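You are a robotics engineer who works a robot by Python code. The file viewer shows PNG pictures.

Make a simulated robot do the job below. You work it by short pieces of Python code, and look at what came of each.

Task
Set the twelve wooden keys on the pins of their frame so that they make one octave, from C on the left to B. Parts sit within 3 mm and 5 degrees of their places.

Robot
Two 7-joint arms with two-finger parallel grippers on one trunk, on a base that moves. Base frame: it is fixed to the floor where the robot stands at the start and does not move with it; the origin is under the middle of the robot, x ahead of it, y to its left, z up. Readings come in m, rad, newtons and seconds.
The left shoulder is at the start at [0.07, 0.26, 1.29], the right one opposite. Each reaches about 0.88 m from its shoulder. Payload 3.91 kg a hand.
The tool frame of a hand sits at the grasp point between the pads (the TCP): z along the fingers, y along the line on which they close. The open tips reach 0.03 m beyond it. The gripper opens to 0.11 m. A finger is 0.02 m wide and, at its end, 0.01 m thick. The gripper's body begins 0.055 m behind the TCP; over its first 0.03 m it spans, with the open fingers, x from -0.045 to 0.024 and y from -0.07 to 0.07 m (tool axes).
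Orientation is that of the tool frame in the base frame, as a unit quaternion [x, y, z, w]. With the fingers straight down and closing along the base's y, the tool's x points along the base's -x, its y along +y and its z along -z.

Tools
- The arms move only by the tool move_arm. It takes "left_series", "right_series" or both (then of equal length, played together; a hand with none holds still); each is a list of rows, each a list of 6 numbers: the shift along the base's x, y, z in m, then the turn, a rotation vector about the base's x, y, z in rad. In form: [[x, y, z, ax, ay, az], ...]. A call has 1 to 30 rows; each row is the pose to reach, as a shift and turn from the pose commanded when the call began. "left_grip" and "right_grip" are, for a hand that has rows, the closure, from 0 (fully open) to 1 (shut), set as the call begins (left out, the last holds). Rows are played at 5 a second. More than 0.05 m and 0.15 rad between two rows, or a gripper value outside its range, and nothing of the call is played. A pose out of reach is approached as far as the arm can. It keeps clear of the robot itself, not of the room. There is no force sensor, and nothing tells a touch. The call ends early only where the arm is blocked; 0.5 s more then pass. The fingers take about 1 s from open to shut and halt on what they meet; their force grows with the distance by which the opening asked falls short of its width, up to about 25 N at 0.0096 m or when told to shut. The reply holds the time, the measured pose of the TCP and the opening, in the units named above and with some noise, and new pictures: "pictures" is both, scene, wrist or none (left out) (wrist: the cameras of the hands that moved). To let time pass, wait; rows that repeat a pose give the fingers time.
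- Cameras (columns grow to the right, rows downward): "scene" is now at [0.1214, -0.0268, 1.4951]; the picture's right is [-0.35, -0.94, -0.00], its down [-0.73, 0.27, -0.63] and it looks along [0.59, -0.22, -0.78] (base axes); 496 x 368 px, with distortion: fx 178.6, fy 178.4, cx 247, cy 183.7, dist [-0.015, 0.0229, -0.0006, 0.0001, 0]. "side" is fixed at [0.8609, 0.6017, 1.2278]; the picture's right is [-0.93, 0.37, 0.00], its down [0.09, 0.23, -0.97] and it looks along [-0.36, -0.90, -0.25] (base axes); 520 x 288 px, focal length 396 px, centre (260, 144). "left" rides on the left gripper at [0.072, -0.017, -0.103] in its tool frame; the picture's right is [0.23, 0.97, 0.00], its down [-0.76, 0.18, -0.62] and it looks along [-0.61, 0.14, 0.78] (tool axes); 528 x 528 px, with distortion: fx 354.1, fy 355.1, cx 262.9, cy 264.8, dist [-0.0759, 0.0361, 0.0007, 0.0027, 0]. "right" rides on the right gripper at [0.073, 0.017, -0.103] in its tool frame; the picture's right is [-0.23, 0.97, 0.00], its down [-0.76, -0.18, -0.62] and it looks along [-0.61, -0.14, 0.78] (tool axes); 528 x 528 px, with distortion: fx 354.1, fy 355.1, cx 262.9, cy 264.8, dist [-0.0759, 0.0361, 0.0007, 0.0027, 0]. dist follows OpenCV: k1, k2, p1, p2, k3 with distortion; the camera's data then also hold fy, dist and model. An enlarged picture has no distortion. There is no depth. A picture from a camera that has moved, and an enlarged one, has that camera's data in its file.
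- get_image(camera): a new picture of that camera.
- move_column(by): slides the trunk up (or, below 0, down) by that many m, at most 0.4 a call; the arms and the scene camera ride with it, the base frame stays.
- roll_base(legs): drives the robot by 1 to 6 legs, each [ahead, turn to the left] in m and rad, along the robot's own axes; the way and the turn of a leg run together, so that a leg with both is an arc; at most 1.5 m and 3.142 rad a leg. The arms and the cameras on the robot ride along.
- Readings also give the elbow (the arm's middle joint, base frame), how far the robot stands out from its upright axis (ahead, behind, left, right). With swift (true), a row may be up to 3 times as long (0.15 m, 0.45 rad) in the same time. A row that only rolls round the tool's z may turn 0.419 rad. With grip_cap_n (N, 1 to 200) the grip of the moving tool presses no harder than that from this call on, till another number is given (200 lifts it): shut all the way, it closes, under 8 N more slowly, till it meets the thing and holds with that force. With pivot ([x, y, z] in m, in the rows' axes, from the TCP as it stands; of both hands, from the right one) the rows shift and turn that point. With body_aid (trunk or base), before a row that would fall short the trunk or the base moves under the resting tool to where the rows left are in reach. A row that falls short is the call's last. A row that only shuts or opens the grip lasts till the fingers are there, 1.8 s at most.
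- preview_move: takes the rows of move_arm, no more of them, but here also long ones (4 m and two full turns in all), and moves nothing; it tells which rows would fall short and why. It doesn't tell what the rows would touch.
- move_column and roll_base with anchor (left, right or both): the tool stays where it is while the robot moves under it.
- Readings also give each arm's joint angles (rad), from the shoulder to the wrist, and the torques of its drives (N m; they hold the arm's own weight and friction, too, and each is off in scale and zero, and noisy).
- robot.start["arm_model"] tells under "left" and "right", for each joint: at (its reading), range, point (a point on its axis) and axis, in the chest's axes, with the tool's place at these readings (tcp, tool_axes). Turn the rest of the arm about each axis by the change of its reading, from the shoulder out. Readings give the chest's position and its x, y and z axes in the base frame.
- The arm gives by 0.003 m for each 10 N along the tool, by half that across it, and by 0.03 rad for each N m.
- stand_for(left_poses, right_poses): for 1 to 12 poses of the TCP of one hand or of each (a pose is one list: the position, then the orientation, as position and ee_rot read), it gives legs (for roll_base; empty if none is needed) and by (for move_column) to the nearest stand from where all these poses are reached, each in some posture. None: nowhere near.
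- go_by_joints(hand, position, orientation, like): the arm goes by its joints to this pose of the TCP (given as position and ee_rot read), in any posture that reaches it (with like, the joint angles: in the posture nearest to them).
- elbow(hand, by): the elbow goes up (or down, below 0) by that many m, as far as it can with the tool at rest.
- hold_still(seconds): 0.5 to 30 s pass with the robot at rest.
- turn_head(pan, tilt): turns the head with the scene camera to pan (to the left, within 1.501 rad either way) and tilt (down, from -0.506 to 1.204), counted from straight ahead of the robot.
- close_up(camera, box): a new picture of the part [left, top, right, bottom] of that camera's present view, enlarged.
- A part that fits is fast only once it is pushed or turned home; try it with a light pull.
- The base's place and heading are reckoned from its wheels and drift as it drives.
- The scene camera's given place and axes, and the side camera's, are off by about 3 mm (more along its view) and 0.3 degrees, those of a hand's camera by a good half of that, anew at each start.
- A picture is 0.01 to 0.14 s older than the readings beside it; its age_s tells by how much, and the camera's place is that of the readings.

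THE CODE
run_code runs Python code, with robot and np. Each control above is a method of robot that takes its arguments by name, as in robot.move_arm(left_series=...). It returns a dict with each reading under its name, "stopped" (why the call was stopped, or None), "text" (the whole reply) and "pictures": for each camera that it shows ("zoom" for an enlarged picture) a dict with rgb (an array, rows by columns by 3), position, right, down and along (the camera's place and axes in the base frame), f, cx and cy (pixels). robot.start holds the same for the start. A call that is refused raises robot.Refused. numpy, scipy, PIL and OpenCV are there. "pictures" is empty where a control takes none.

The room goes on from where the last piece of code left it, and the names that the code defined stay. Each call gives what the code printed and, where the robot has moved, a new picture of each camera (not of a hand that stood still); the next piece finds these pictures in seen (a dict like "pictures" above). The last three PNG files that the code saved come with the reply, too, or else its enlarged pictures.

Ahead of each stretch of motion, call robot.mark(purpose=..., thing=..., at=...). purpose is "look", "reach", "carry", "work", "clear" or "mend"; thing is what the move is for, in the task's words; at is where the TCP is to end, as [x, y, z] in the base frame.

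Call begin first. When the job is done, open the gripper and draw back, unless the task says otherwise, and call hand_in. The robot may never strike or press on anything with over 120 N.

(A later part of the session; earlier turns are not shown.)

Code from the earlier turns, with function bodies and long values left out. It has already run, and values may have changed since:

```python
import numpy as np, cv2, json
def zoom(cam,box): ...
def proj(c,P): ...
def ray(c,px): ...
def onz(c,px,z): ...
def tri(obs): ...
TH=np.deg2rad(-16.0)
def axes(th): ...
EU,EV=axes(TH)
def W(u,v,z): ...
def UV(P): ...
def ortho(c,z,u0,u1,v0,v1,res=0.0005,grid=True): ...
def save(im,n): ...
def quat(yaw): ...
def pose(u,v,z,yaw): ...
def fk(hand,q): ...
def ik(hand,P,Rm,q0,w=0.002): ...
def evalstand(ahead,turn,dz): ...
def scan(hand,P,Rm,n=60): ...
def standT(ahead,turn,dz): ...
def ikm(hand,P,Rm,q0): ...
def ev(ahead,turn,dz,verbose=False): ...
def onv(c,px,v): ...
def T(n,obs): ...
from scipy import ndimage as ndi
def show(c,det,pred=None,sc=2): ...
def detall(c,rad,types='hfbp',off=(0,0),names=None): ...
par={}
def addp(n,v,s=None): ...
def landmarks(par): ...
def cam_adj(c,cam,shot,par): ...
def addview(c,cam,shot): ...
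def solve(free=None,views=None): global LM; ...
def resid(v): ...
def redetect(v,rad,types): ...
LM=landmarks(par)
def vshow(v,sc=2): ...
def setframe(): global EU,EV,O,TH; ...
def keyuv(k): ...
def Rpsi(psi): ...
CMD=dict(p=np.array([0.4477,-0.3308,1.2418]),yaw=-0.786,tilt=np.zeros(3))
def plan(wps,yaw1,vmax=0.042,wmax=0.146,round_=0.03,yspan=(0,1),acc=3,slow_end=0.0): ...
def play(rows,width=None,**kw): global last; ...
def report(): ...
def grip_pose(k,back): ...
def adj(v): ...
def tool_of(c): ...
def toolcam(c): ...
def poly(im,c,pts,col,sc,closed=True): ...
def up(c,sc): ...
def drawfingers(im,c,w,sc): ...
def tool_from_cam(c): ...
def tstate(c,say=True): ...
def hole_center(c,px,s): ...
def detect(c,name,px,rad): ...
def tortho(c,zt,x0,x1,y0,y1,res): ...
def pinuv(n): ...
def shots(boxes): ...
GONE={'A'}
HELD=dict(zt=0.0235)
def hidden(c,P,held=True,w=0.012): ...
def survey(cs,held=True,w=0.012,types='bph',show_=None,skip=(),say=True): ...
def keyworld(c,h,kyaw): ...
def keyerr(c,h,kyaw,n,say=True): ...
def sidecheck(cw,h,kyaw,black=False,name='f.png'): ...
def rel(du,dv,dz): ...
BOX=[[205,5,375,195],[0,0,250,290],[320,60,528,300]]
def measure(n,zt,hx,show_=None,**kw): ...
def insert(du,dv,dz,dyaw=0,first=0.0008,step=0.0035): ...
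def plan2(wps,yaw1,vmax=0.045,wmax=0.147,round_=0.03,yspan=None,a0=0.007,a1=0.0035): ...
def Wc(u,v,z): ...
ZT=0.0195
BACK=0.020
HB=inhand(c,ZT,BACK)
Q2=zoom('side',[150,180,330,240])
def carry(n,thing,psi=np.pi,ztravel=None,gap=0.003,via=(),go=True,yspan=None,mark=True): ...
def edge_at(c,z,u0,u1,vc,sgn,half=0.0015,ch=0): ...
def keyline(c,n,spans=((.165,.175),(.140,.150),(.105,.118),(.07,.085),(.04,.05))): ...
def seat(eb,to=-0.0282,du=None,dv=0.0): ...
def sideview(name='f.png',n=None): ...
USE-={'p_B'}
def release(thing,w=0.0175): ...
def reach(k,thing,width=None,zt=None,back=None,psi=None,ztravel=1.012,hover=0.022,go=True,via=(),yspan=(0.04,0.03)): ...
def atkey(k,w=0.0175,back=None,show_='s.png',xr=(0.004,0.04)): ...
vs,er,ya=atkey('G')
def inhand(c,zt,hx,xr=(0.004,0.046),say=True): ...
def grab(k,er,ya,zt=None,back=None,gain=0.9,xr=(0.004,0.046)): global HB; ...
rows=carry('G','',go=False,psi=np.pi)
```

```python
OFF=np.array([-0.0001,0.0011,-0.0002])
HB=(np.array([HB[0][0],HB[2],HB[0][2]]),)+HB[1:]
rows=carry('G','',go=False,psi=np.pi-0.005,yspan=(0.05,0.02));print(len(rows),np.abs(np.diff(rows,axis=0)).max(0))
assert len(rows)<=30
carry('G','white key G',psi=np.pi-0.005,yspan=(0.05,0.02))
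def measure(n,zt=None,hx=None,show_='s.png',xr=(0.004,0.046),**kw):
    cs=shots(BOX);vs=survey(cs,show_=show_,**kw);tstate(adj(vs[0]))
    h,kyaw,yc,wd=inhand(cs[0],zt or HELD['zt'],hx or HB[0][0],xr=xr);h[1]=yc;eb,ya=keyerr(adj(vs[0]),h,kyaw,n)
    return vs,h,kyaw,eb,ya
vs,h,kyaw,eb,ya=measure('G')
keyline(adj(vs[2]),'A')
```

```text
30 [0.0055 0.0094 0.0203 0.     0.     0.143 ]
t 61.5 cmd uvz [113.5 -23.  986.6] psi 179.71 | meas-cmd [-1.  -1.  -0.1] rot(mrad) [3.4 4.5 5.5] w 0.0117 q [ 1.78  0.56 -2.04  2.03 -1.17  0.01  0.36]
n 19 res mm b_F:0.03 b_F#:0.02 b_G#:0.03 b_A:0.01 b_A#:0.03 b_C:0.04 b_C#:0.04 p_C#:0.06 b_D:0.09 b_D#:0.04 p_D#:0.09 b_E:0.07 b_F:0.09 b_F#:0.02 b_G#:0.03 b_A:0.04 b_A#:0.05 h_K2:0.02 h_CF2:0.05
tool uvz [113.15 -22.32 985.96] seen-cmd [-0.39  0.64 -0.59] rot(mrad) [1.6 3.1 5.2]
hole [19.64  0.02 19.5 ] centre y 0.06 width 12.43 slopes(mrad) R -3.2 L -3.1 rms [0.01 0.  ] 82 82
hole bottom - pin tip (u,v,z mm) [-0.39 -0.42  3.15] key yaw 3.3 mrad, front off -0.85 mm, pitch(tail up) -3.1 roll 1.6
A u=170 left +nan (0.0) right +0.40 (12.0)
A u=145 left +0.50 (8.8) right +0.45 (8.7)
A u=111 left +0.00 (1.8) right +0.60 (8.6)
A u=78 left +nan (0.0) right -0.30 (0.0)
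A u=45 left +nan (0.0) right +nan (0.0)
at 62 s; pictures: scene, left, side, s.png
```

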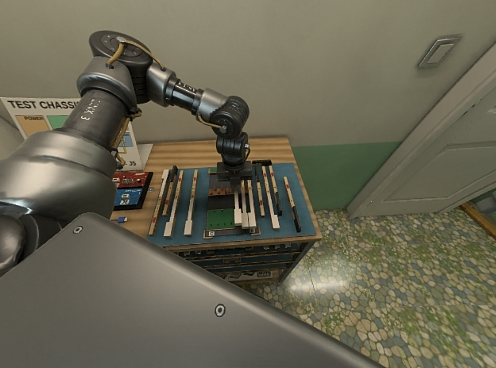

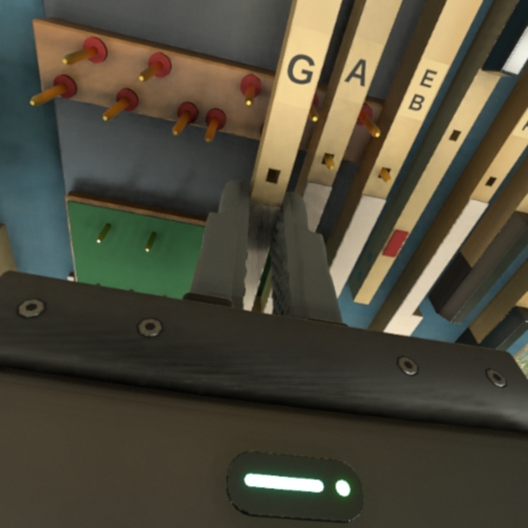

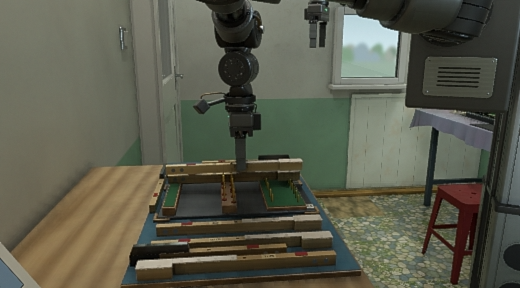

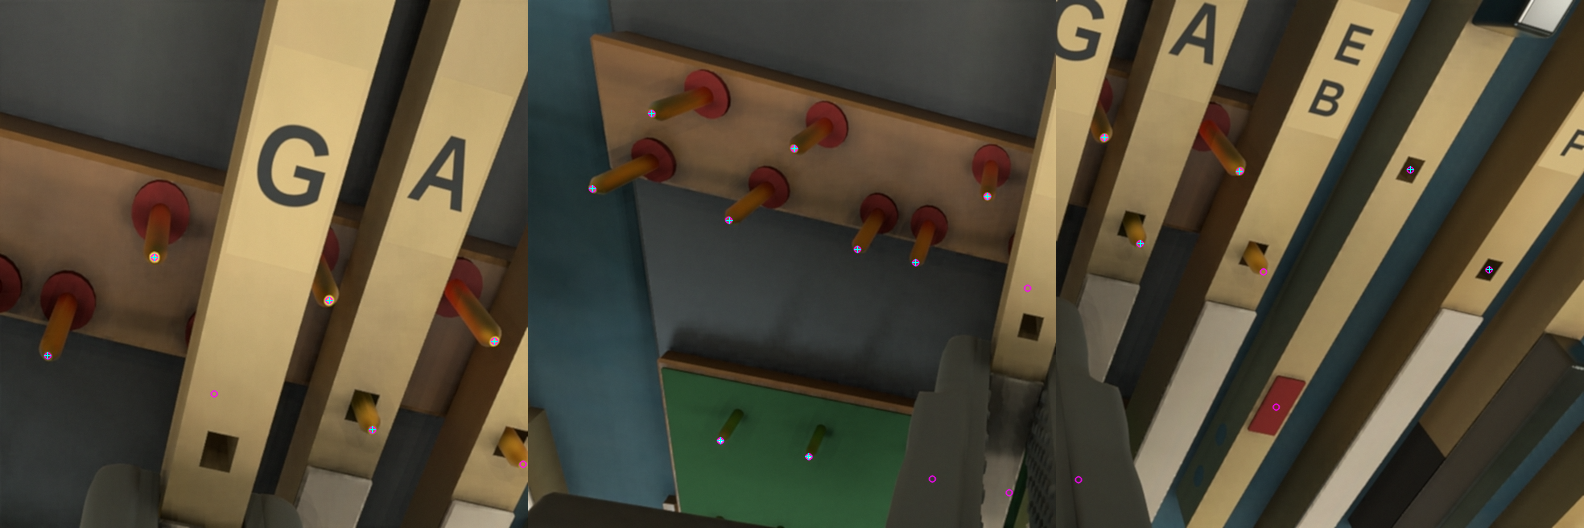

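```python
play(insert(-eb[0],-eb[1]+0.00015,eb[2]+0.0055,-0.0015-ya,first=0.0013))
vs,h,kyaw,eb,ya=measure('G')
```

```text
t 63.3 cmd uvz [113.9 -22.4 977.9] psi 179.44 | meas-cmd [0.5 0.4 0.5] rot(mrad) [ 0.8 -5.9  0.1] w 0.0117 q [ 1.76  0.56 -2.05  2.03 -1.17 -0.02  0.35]
n 19 res mm b_F:0.06 b_F#:0.03 b_G#:0.04 b_A:0.02 b_A#:0.05 b_C:0.07 b_C#:0.02 p_C#:0.03 b_D:0.06 b_D#:0.06 p_D#:0.05 b_E:0.05 b_F:0.03 b_F#:0.00 b_G#:0.03 b_A:0.05 b_A#:0.06 h_K2:0.01 h_CF2:0.05
tool uvz [113.85 -21.3  977.6 ] seen-cmd [-0.08  1.09 -0.3 ] rot(mrad) [ 1.6 -5.6  1.4]
hole [19.64  0.03 19.5 ] centre y 0.06 width 12.43 slopes(mrad) R -2.6 L -2.6 rms [0.01 0.  ] 82 82
hole bottom - pin tip (u,v,z mm) [ 0.64  0.42 -5.05] key yaw -5.8 mrad, front off 1.19 mm, pitch(tail up) 5.6 roll 1.6
at 63 s; pictures: scene, left, side, s.png
```

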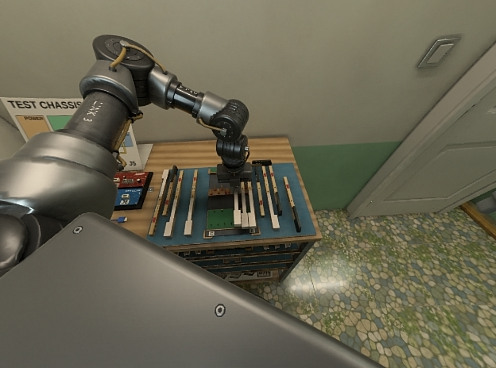

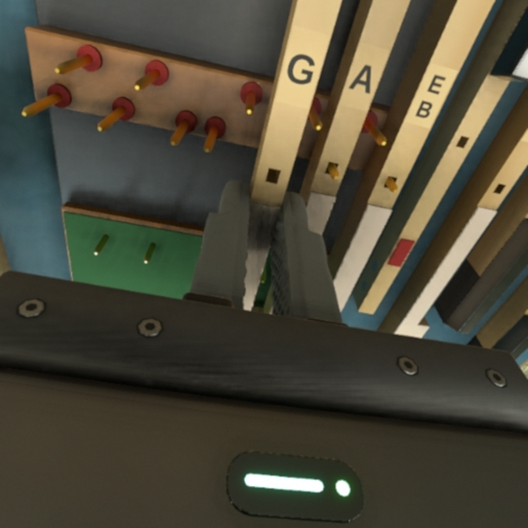

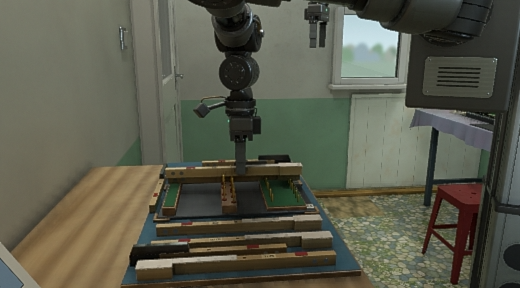

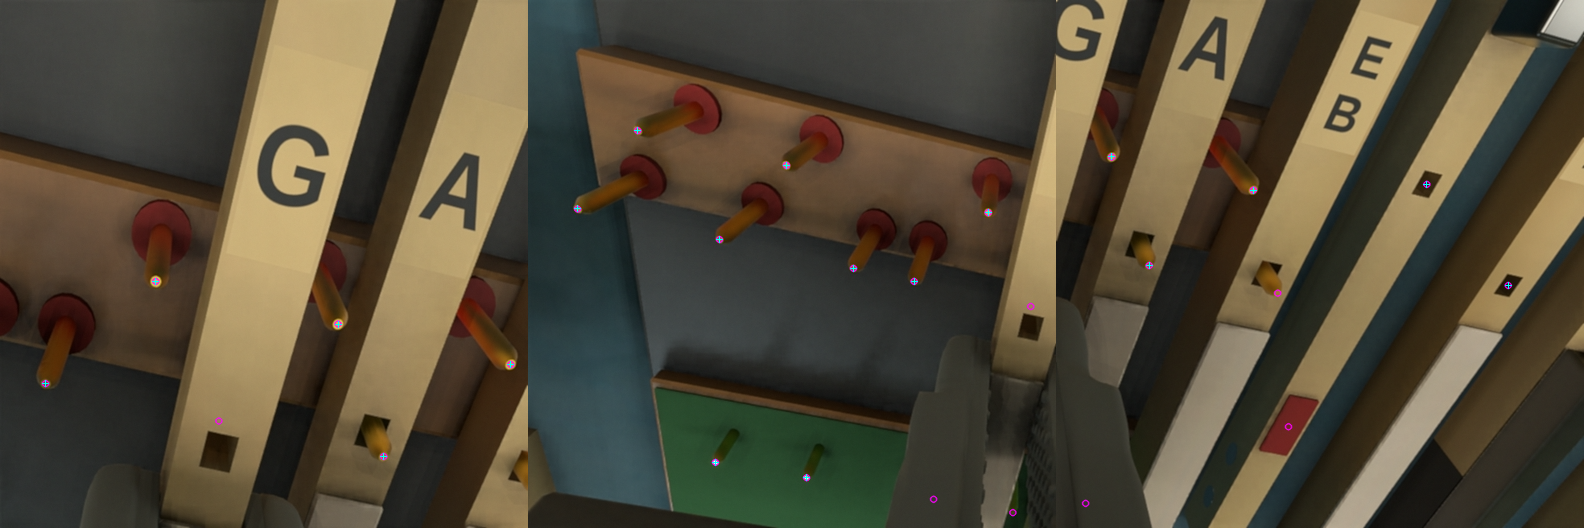

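```python
def trim(eb,ya,to,want_v=0.0,want_yaw=0.0,gy=0.7):
    play(plan2([rel(-eb[0]*.7,want_v-eb[1],-0.002),rel(-eb[0]*.7,want_v-eb[1],to-eb[2])],CMD['yaw']+(want_yaw-ya)*gy,vmax=0.004,a0=0.002,a1=0.002,round_=0.001,yspan=(0,max(0,eb[2]-to-0.004))))
trim(eb,ya,-0.0165,want_v=0.0001,want_yaw=-0.001)
vs,h,kyaw,eb,ya=measure('G')
```

```text
t 64.7 cmd uvz [113.5 -22.7 966.4] psi 179.63 | meas-cmd [-0.7  0.4  0.3] rot(mrad) [ 0.8 -5.9 -3.2] w 0.0117 q [ 1.74  0.56 -2.06  2.01 -1.15 -0.04  0.34]
n 16 res mm b_F:0.08 b_F#:0.03 b_G#:0.02 b_A:0.01 b_C:0.04 b_C#:0.05 b_D:0.01 b_D#:0.08 b_E:0.02 b_F:0.06 b_F#:0.01 b_G#:0.01 b_A:0.06 b_A#:0.06 h_K2:0.05 h_CF2:0.06
tool uvz [113.53 -21.49 965.35] seen-cmd [ 0.05  1.22 -1.1 ] rot(mrad) [ 1.3 -4.6 -2.1]
hole [19.59  0.03 19.5 ] centre y 0.06 width 12.43 slopes(mrad) R -2.4 L -2.5 rms [0.01 0.  ] 83 83
hole bottom - pin tip (u,v,z mm) [  0.23   0.22 -17.31] key yaw -6.0 mrad, front off 1.02 mm, pitch(tail up) 4.6 roll 1.3
at 65 s; pictures: scene, left, side, s.png
```

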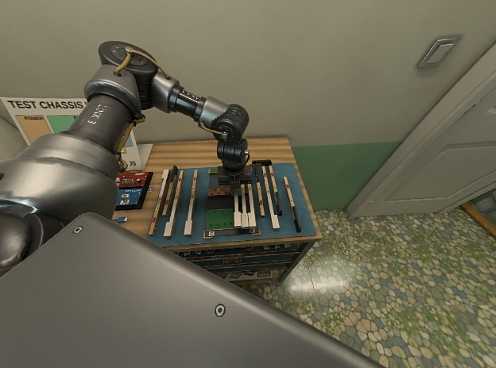

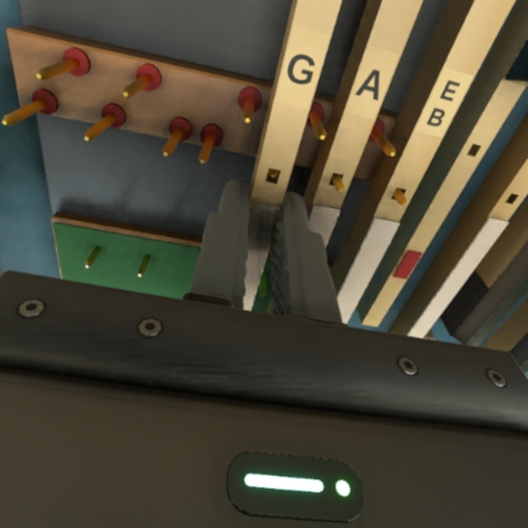

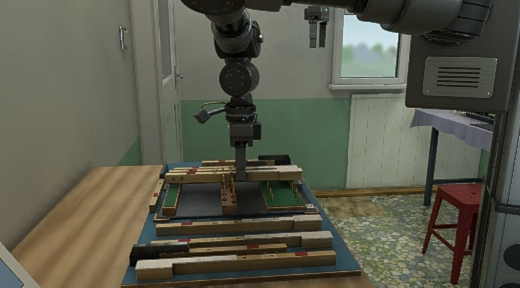

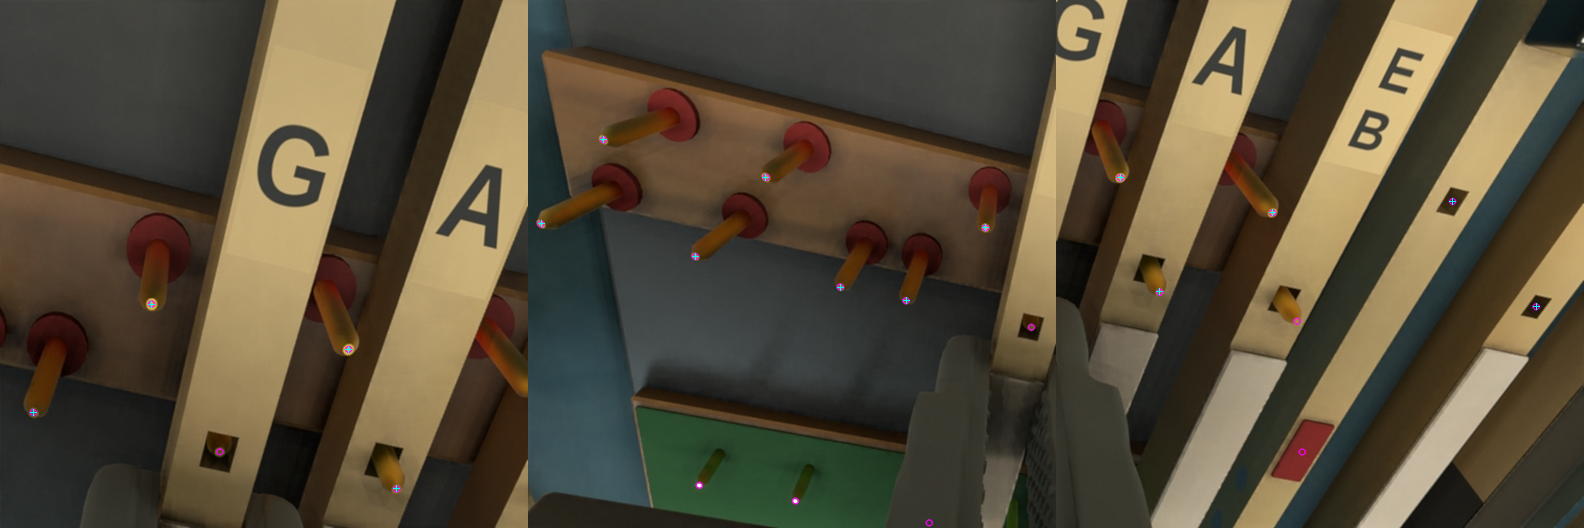

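```python
def seat(eb,to=-0.0273,du=None,dv=0.0,dyaw=0.0):
    du=-eb[0]*0.7 if du is None else du;dz=to-eb[2]
    if abs(dyaw)>0.002:
        d=du*EU+dv*EV;n=int(np.ceil(-dz/0.0035))+1;vel=np.minimum(np.minimum(np.arange(1,n+1),np.arange(n,0,-1)),2.5)
        rows=[np.r_[d*.7+[0,0,-.0002],0,0,dyaw*.7],np.r_[d+[0,0,-.0005],0,0,dyaw]]+[np.r_[d+[0,0,z],0,0,dyaw] for z in -.0005+(dz+.0005)*np.cumsum(vel)/vel.sum()]
        play(rows)
    else: play(plan2([rel(du,dv,-0.002),rel(du,dv,dz)],CMD['yaw'],vmax=0.004,a0=0.002,a1=0.002,round_=0.001))
def seated(held=True):
    cs=shots(BOX);vs=survey(cs,say=False);p,Rt,d,e=tstate(adj(vs[0]));print('wood top at %.1f'%((p[2]-HELD['zt'])*1000))
    Q=zoom('scene',[200,190,265,242])
    save(np.hstack([cs[0]['rgb'],up(Q,528/369)[:528]]),'g.png');sideview();return vs
seat(eb,dv=-0.0004,dyaw=0.005)
vs=seated()
```

```text
t 66.1 cmd uvz [113.3 -23.1 956.5] psi 179.92 | meas-cmd [-1.  -0.5 -0.3] rot(mrad) [ 2.3 -1.7  2. ] w 0.0117 q [ 1.71  0.55 -2.06  2.   -1.14 -0.06  0.34]
tool uvz [112.63 -21.87 955.56] seen-cmd [-0.69  1.25 -0.9 ] rot(mrad) [ 1.2 -5.8  1.1]
wood top at 936.1
at 66 s; pictures: scene, left, side, g.png, f.png
```

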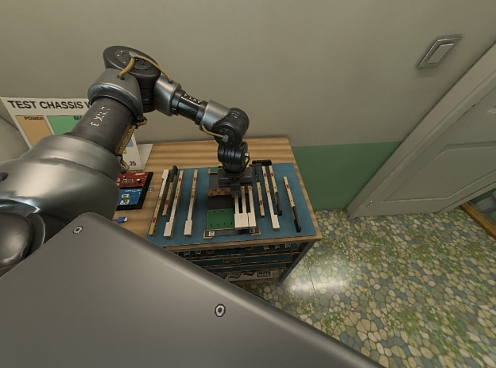

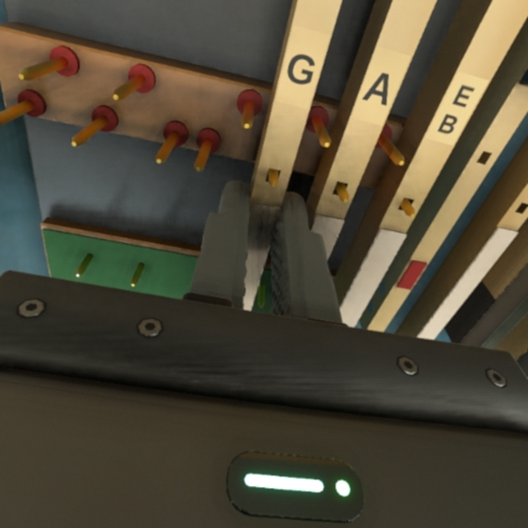

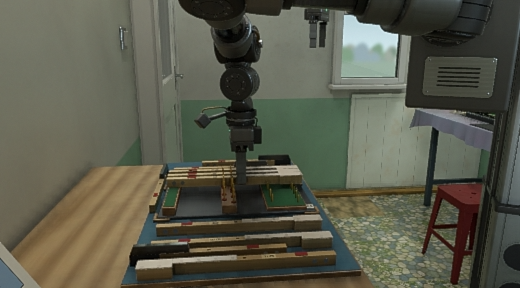

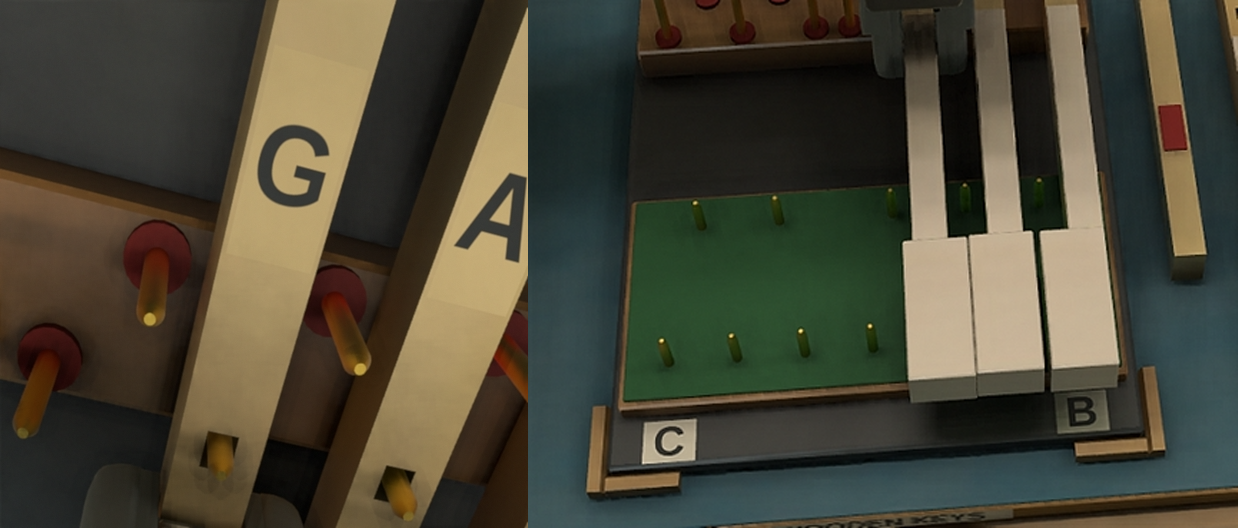

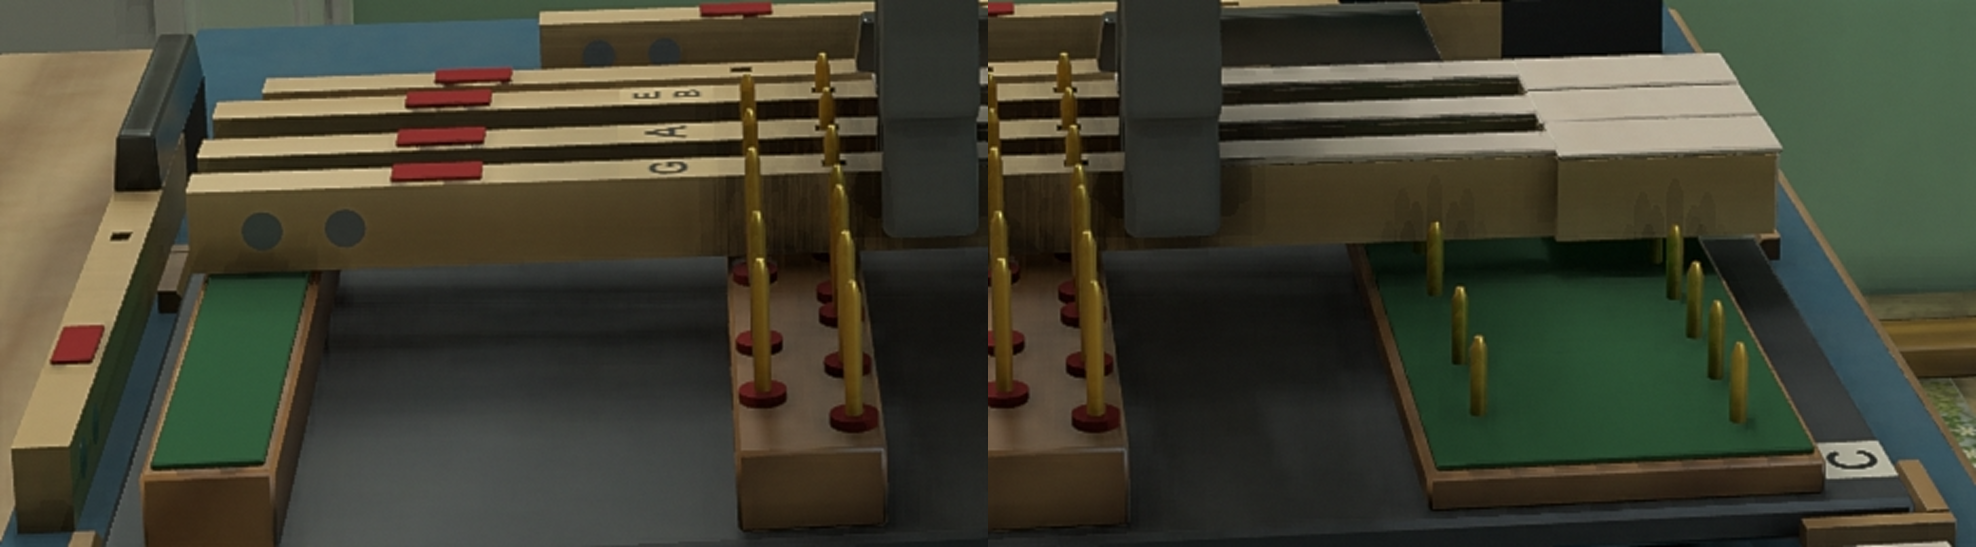

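```python
USE-={'p_G'}
release('white key G')
reach('CF2','white key F (marked CF)',ztravel=1.005)
vs,er,ya=atkey('CF2')
```

```text
t 66.7 cmd uvz [113.3 -23.1 956.5] psi 179.92 | meas-cmd [-0.8 -0.7 -0.5] rot(mrad) [ 2.3 -1.7  2. ] w 0.0178 q [ 1.71  0.55 -2.06  2.   -1.14 -0.06  0.34]
t 70.0 cmd uvz [ 113.2 -151.3  949.9] psi 180.01 | meas-cmd [-0.3 -0.7  0.2] rot(mrad) [ 2.3 -1.7  0.4] w 0.0178 q [ 1.67  0.23 -2.02  1.64 -1.14  0.07  0.34]
n 6 res mm h_K2:0.03 h_K3:0.01 b_B:0.04 h_K2:0.03 h_K3:0.05 h_K4:0.02
tool uvz [ 112.88 -150.67  950.02] seen-cmd [-0.28  0.59  0.09] rot(mrad) [ 2.1 -5.1 -0.5]
hole [19.9  -0.46 41.89] centre y -0.41 width 12.44 slopes(mrad) R -0.6 L 0.0 rms [0. 0.] 70 70
expected hole [19.97 -0.43 41.89]
to go (u,v) mm 0.11 0.65 tool above key top 41.79 yaw to go 1.3
at 70 s; pictures: scene, left, side, s.png
```

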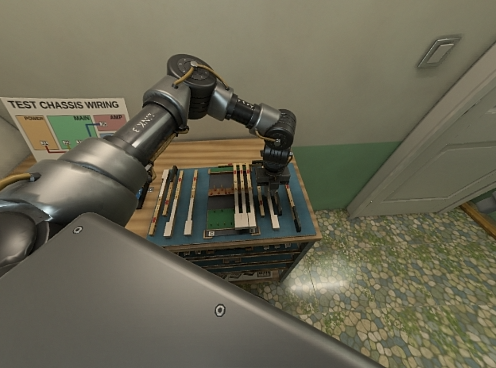

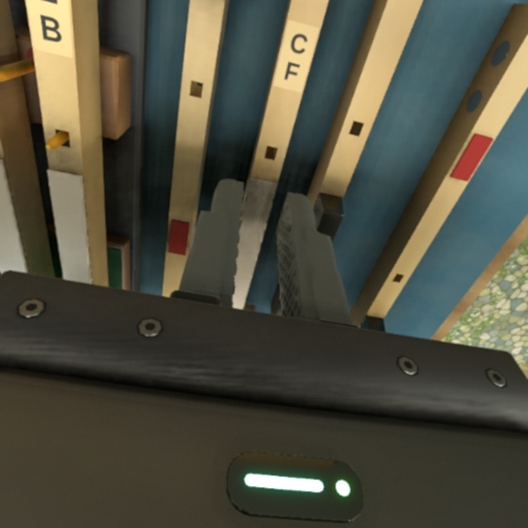

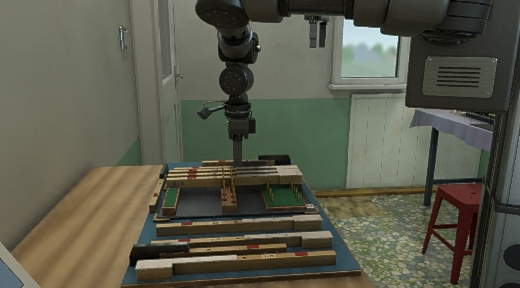

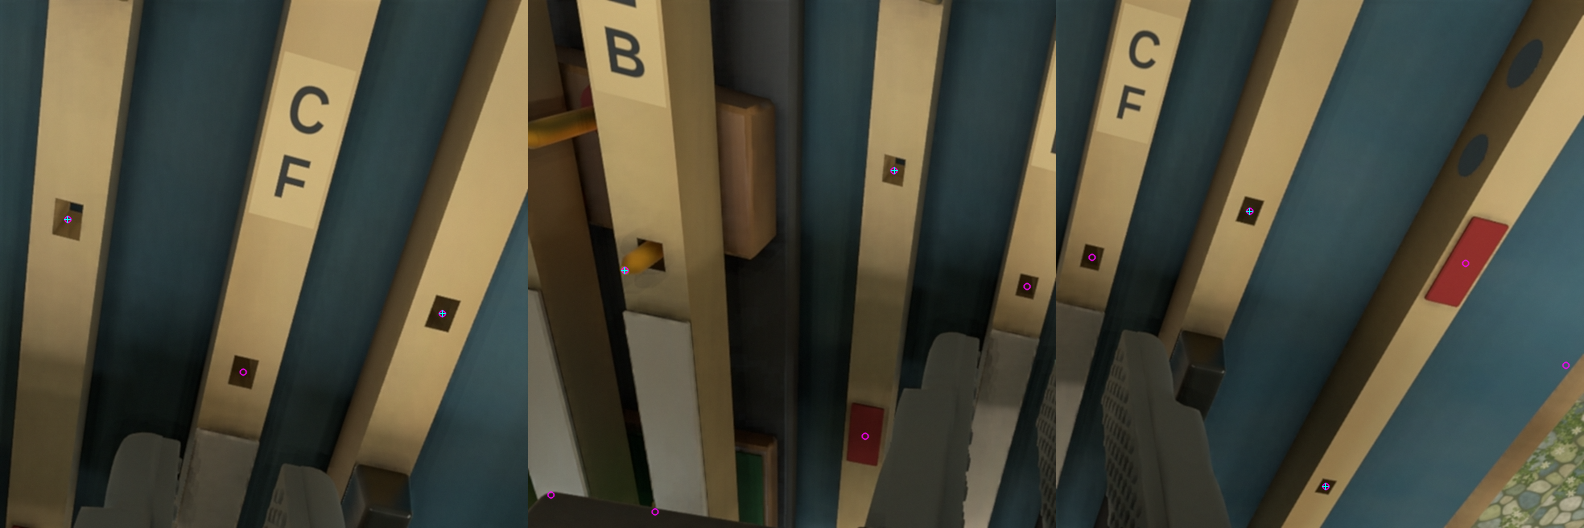

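```python
c=grab('CF2',er,ya)
assert 0.0108<last['left_grip_width']<0.013
HB=(np.array([HB[0][0],HB[2],HB[0][2]]),)+HB[1:]
carry('F','white key F',psi=np.pi+HB[1]-0.001)
vs,h,kyaw,eb,ya=measure('F')
keyline(adj(vs[2]),'G')
```

```text
t 71.4 cmd uvz [ 113.3 -150.7  927.6] psi 180.08 | meas-cmd [-0.6  0.6 -0.4] rot(mrad) [ 2.3 -1.7 -0.9] w 0.0178 q [ 1.64  0.22 -2.05  1.61 -1.1   0.04  0.32]
t 72.2 cmd uvz [ 113.3 -150.7  927.6] psi 180.08 | meas-cmd [-0.4 -0.1  0.2] rot(mrad) [ 2.3 -1.7 -0.9] w 0.0118 q [ 1.64  0.22 -2.05  1.61 -1.1   0.04  0.32]
hole [20.31  0.03 19.5 ] centre y 0.09 width 12.42 slopes(mrad) R 0.2 L 1.1 rms [0. 0.] 82 82
t 76.0 cmd uvz [112.9   4.1 986.6] psi 179.98 | meas-cmd [-1.5  0.1  0.1] rot(mrad) [-0.3  2.  -1.1] w 0.0118 q [ 1.78  0.63 -2.05  2.09 -1.18 -0.02  0.34]
n 16 res mm b_D#:0.03 b_E:0.12 b_F#:0.03 b_G:0.04 b_G#:0.02 b_C:0.07 b_C#:0.00 p_C#:0.03 b_D:0.06 b_D#:0.06 b_E:0.13 b_F#:0.02 b_G:0.04 b_G#:0.02 b_A#:0.05 h_K2:0.06
tool uvz [112.69   4.96 986.16] seen-cmd [-0.16  0.9  -0.39] rot(mrad) [-0.7  1.9  0.8]
hole [20.32  0.03 19.5 ] centre y 0.09 width 12.39 slopes(mrad) R 0.1 L 0.5 rms [0.01 0.  ] 82 82
hole bottom - pin tip (u,v,z mm) [-0.12 -0.22  3.37] key yaw 0.1 mrad, front off -0.24 mm, pitch(tail up) -1.9 roll -0.7
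G u=170 left +nan (0.0) right +0.00 (14.1)
G u=145 left +0.00 (8.4) right -0.05 (9.2)
G u=111 left -0.65 (2.0) right -0.05 (10.0)
G u=78 left +nan (0.0) right -0.65 (0.0)
G u=45 left +nan (0.0) right +nan (0.0)
at 76 s; pictures: scene, left, side, s.png
```

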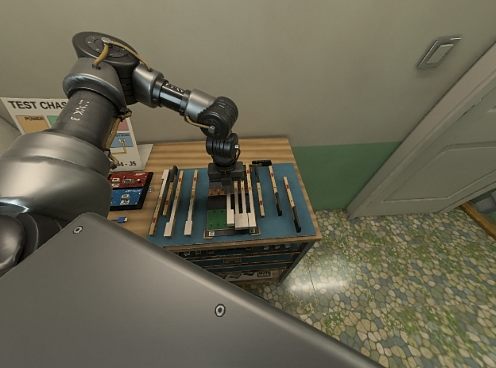

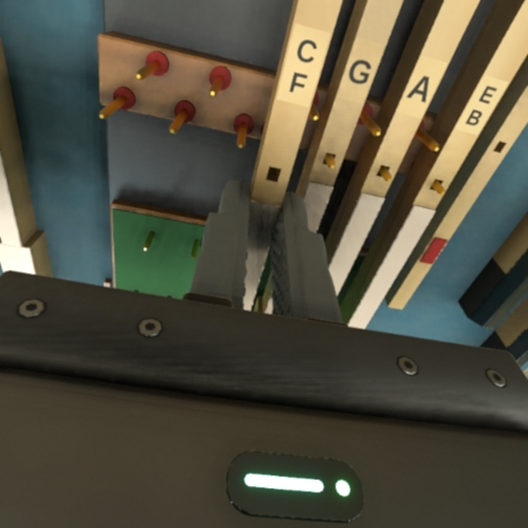

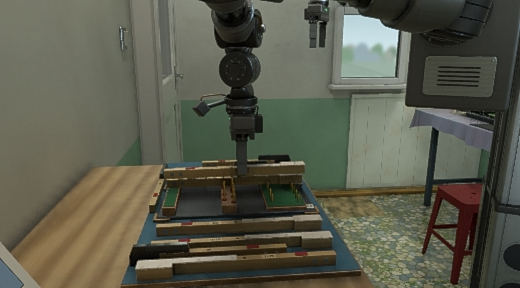

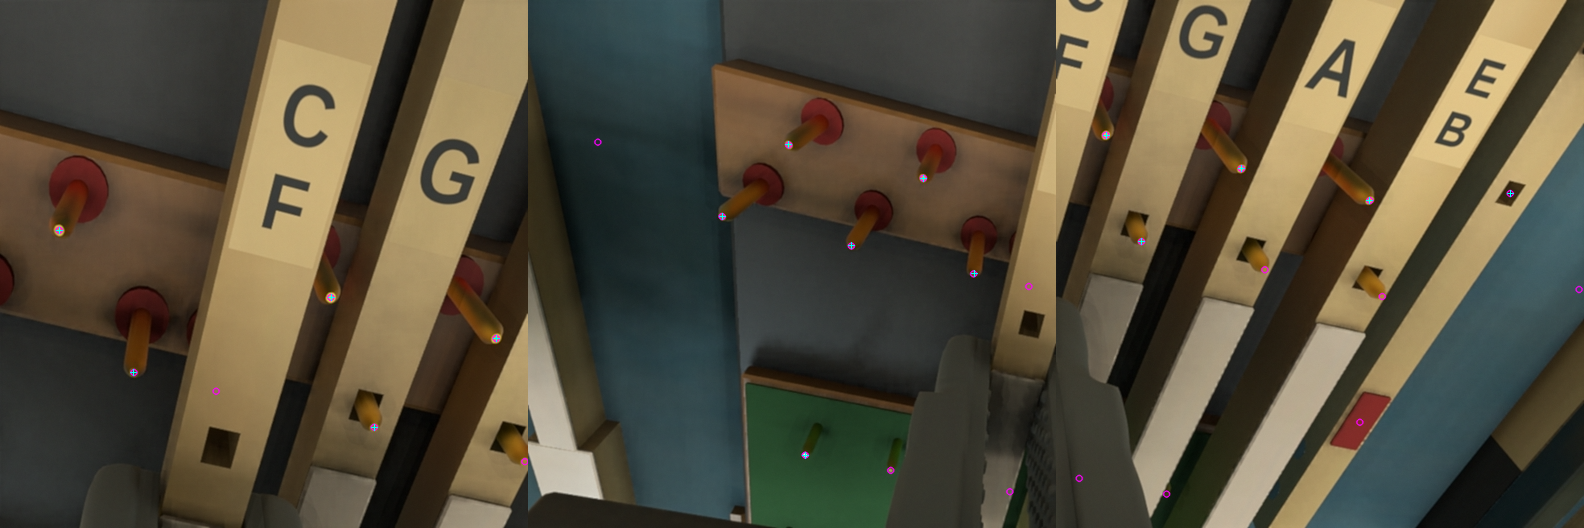

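```python
def front(eb,ya,n): return eb[1]-(par['rows'][0] if '#' not in n else par['rows'][1]-par['rows'][2])*ya
play(insert(-eb[0],-eb[1]+0.0001,eb[2]+0.0055,0.0,first=0.0013))
vs,h,kyaw,eb,ya=measure('F')
fo=front(eb,ya,'F')
if -0.0004<fo<0.0008 and abs(eb[1])<0.0006:
    seat(eb,dv=-(eb[1]+fo)/2*0.7+0.00005);vs=seated()
```

```text
t 77.9 cmd uvz [113.    4.4 977.7] psi 179.98 | meas-cmd [-1.  -0.4  0.7] rot(mrad) [-0.3  2.  -1.1] w 0.0118 q [ 1.76  0.63 -2.06  2.08 -1.17 -0.04  0.34]
n 16 res mm b_D#:0.04 b_E:0.02 b_F#:0.03 b_G:0.05 b_C:0.04 b_C#:0.03 p_C#:0.02 b_D:0.03 b_D#:0.05 b_E:0.07 b_F#:0.02 b_G:0.12 b_G#:0.03 b_A:0.12 b_A#:0.07 h_K2:0.05
tool uvz [111.79   5.33 976.88] seen-cmd [-1.19  0.94 -0.8 ] rot(mrad) [0.1 0.8 0.7]
hole [20.3   0.03 19.5 ] centre y 0.08 width 12.39 slopes(mrad) R 0.1 L 0.5 rms [0.01 0.  ] 83 83
hole bottom - pin tip (u,v,z mm) [-1.    0.18 -5.89] key yaw 0.1 mrad, front off 0.16 mm, pitch(tail up) -0.8 roll 0.1
t 79.8 cmd uvz [113.7   4.3 956.3] psi 179.98 | meas-cmd [-0.7 -1.6 -1. ] rot(mrad) [-1.7 -2.3  0.9] w 0.0118 q [ 1.72  0.62 -2.07  2.05 -1.15 -0.08  0.31]
tool uvz [113.58   4.68 955.85] seen-cmd [-0.1   0.36 -0.42] rot(mrad) [-0.4 -2.6  0.9]
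wood top at 936.4
at 80 s; pictures: scene, left, side, s.png, g.png, f.png
```

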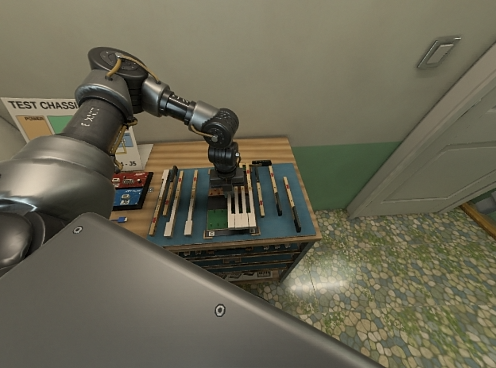

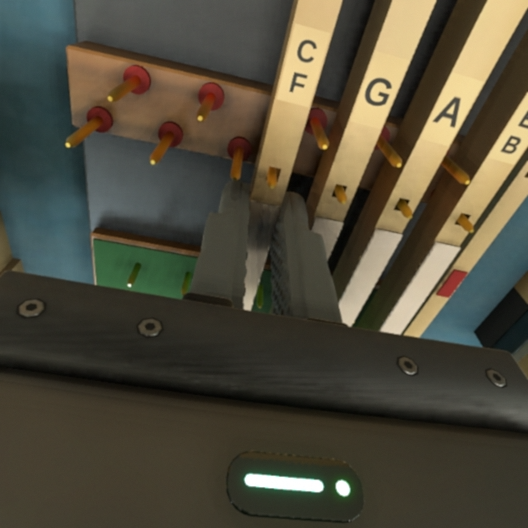

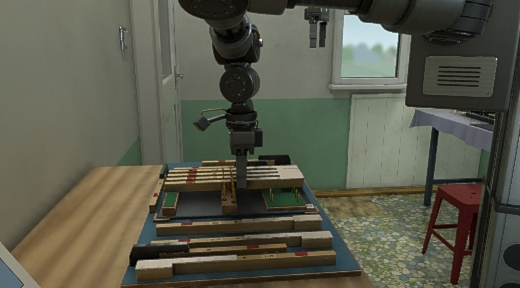

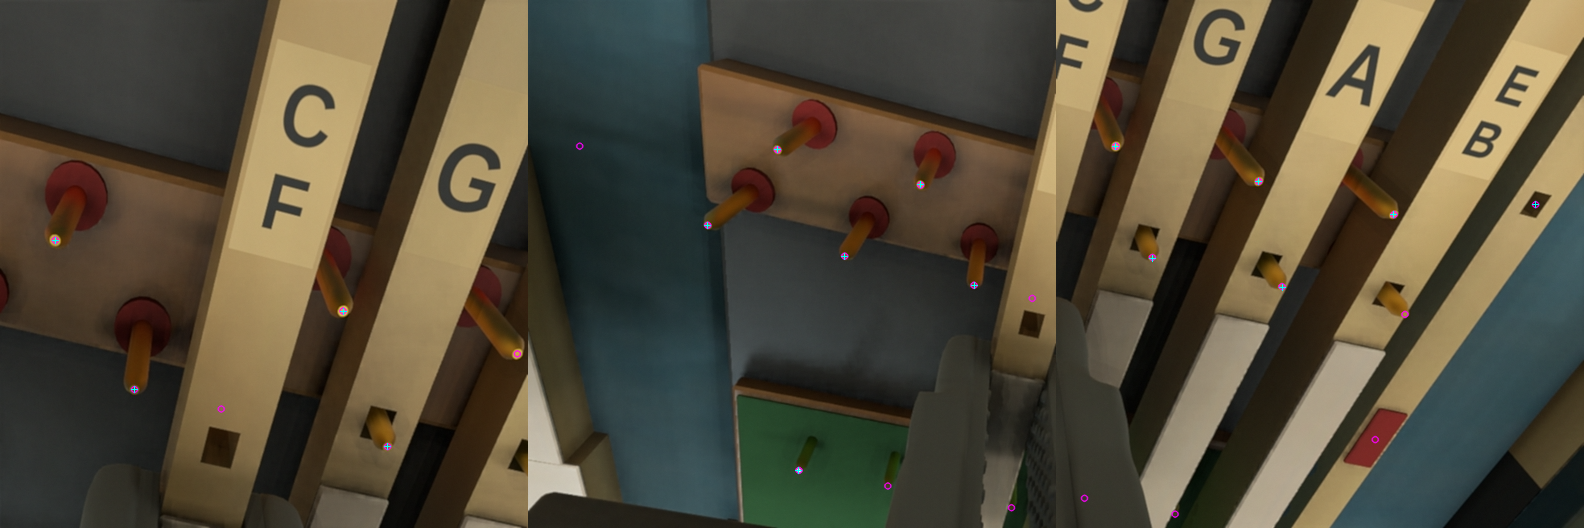

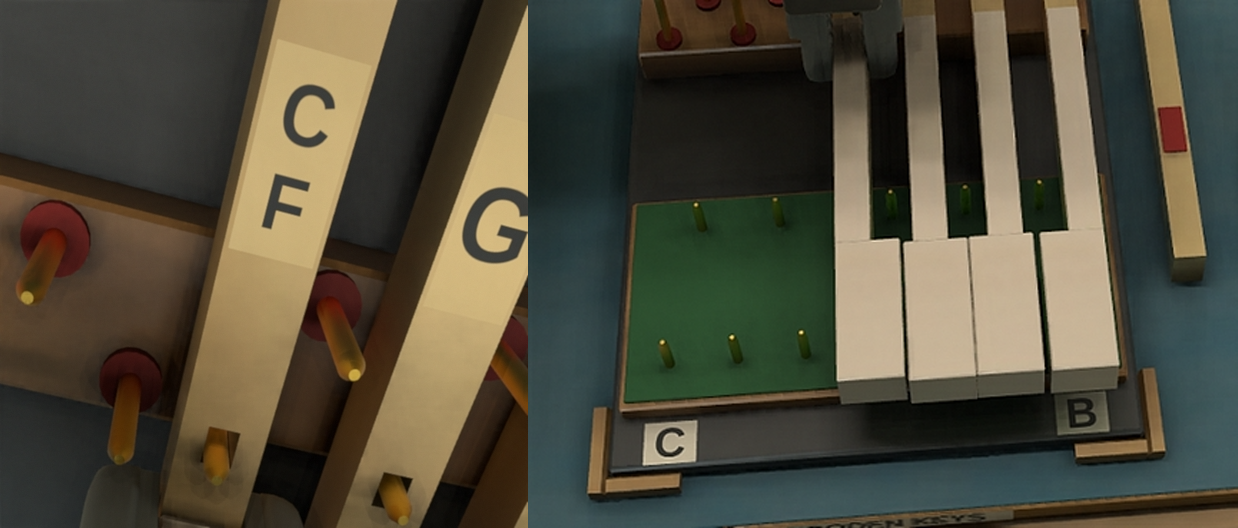

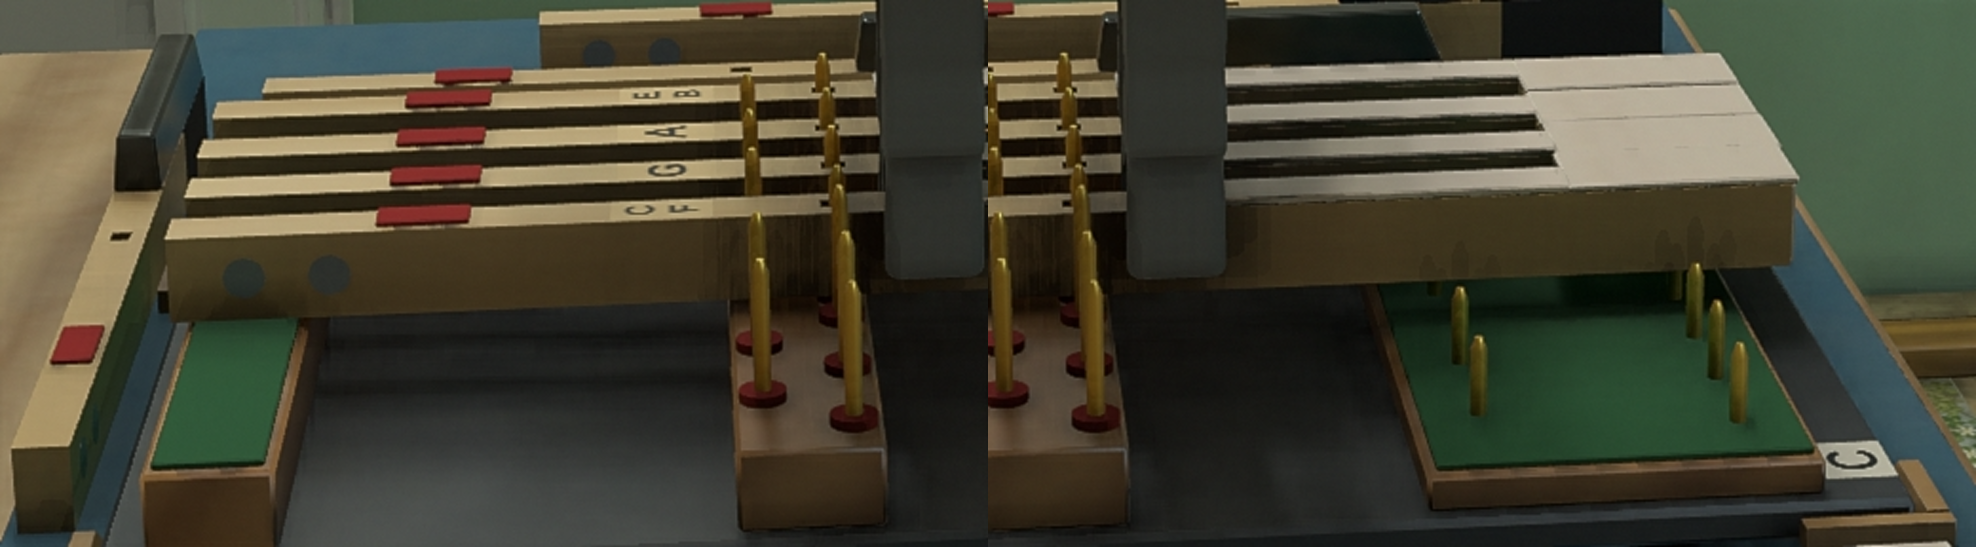

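```python
USE-={'p_F'}
release('white key F')
ZE=0.0262
reach('EB1','white key E (marked EB)',ztravel=1.005,zt=ZE,back=0.018,hover=0.016)
vs,er,ya=atkey('EB1',back=0.018)
```

```text
t 80.6 cmd uvz [113.7   4.3 956.3] psi 179.98 | meas-cmd [-1.1  0.5  0.3] rot(mrad) [-1.7 -2.3 -1.1] w 0.0178 q [ 1.72  0.62 -2.07  2.06 -1.15 -0.09  0.31]
t 84.3 cmd uvz [115.2 213.2 950.6] psi 179.87 | meas-cmd [-0.5  0.1 -1.7] rot(mrad) [-1.7 -2.3  2.9] w 0.0178 q [ 1.8   1.23 -2.22  2.21 -1.18 -0.19 -0.15]
n 2 res mm h_CF1:0.01 h_D:0.01
tool uvz [114.73 214.58 949.33] seen-cmd [-0.48  1.4  -1.3 ] rot(mrad) [-0.2 -3.9  4. ]
hole [18.1   0.41 41.17] centre y 0.44 width 12.43 slopes(mrad) R 0.4 L 0.8 rms [0. 0.] 70 70
expected hole [18.22  0.37 41.17]
to go (u,v) mm 0.26 -0.32 tool above key top 41.10 yaw to go 0.4
at 84 s; pictures: scene, left, side, s.png
```

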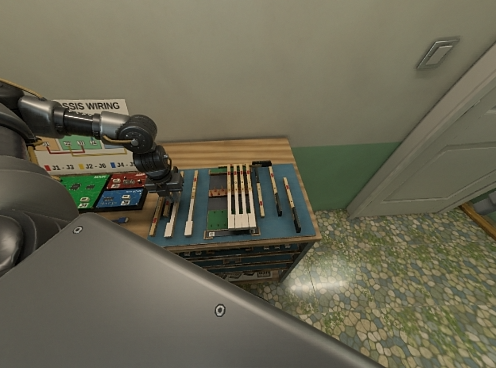

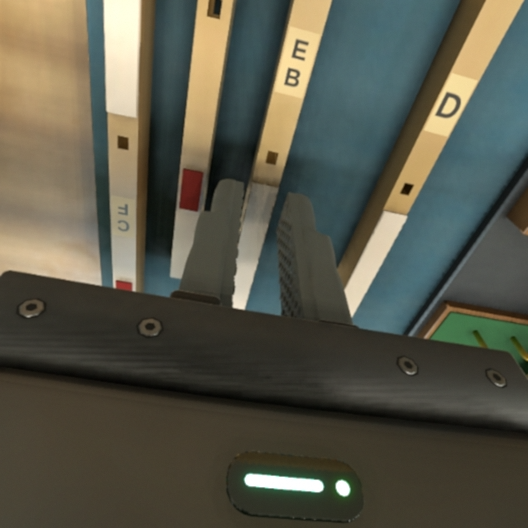

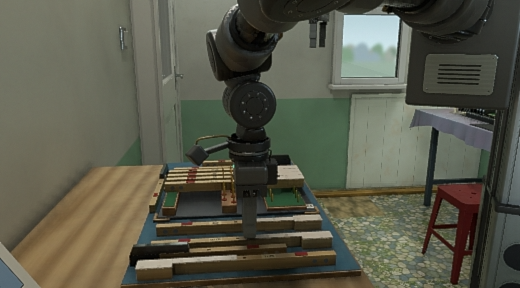

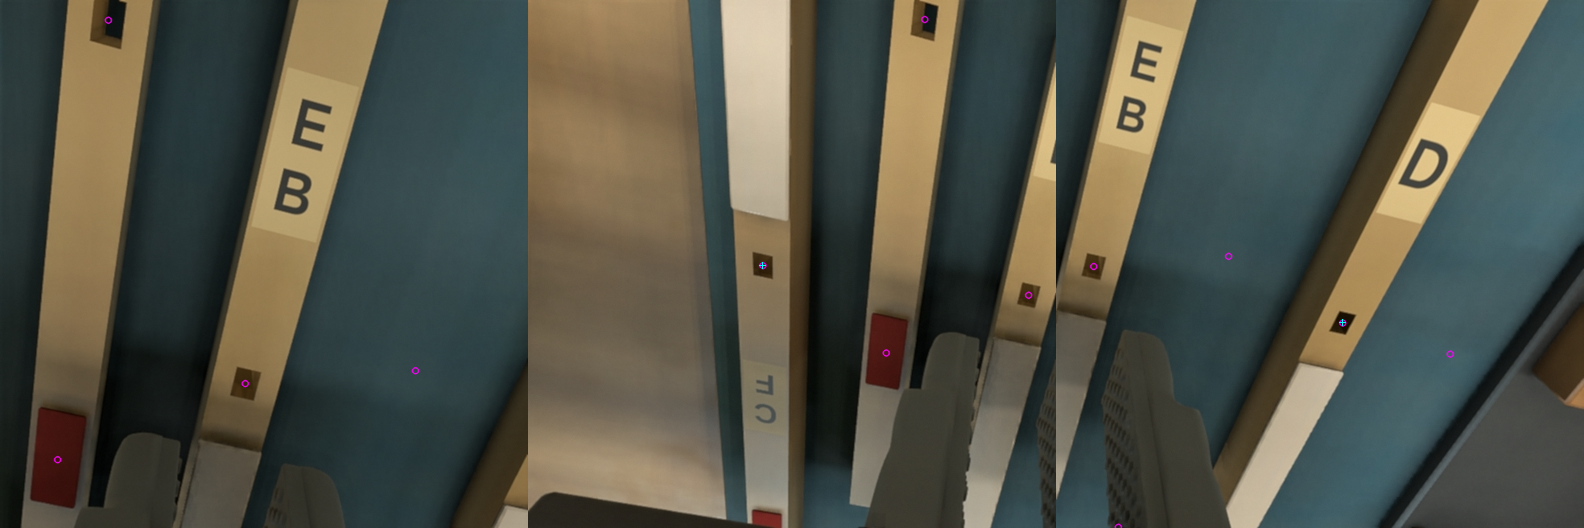

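```python
def truezt():
    cs=shots([[0,0,250,290],[300,20,528,300]]);vs=survey(cs,say=True);p,Rt,d,e=tstate(adj(vs[0]));z=p[2]-par['ztop'][0];print('grip height %.2f'%(z*1000));return z
c=grab('EB1',er,0.0,zt=ZE,back=0.018)
zt=truezt();HELD['zt']=zt
HB=inhand(c,zt,0.018)
robot.mark(purpose='carry',thing='white key E',at=Wc(0.115,0.0185,0.97).round(4).tolist())
play(plan2([rel(0,0,0.02)],CMD['yaw'],a0=0.004,a1=0.005))
c=zoom('left',BOX[0]);HB=inhand(c,zt,0.018)
Q2=zoom('side',[130,190,350,270])
save(up(Q2,3),'f.png')
```

```text
t 85.6 cmd uvz [115.4 212.9 935.7] psi 179.87 | meas-cmd [-0.8  1.  -0.7] rot(mrad) [-1.7 -2.3  0.9] w 0.0178 q [ 1.77  1.23 -2.2   2.2  -1.17 -0.2  -0.16]
t 86.2 cmd uvz [115.4 212.9 935.7] psi 179.87 | meas-cmd [-0.6  1.  -0.8] rot(mrad) [-1.7 -2.3  0.9] w 0.0115 q [ 1.77  1.23 -2.2   2.2  -1.17 -0.2  -0.16]
Traceback (most recent call last):
  File "code59", line 3, in <module>
    c=grab('EB1',er,0.0,zt=ZE,back=0.018)
  File "code50", line 33, in grab
    c=zoom('left',BOX[0]);HB=inhand(c,zt,back,xr=xr);return c
                             ~~~~~~^^^^^^^^^^^^^^^^^
  File "code50", line 5, in inhand
    iy,ix=np.unravel_index(g.argmin(),g.shape);q=hole_center(c,(ix,iy),s);q2=hole_center(c,q,s);h=onz(t,q if q2 is None else q2,zt)
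                                                                             ~~~~~~~~~~~^^^^^^^
  File "code28", line 4, in hole_center
    x,y=int(round(px[0])),int(round(px[1]));x0,y0=max(x-m,0),max(y-m,0);p=im[y0:y+m+1,x0:x+m+1]
                  ~~^^^
TypeError: 'NoneType' object is not subscriptable
at 86 s; pictures: scene, left, side, 203_zoom.png
```

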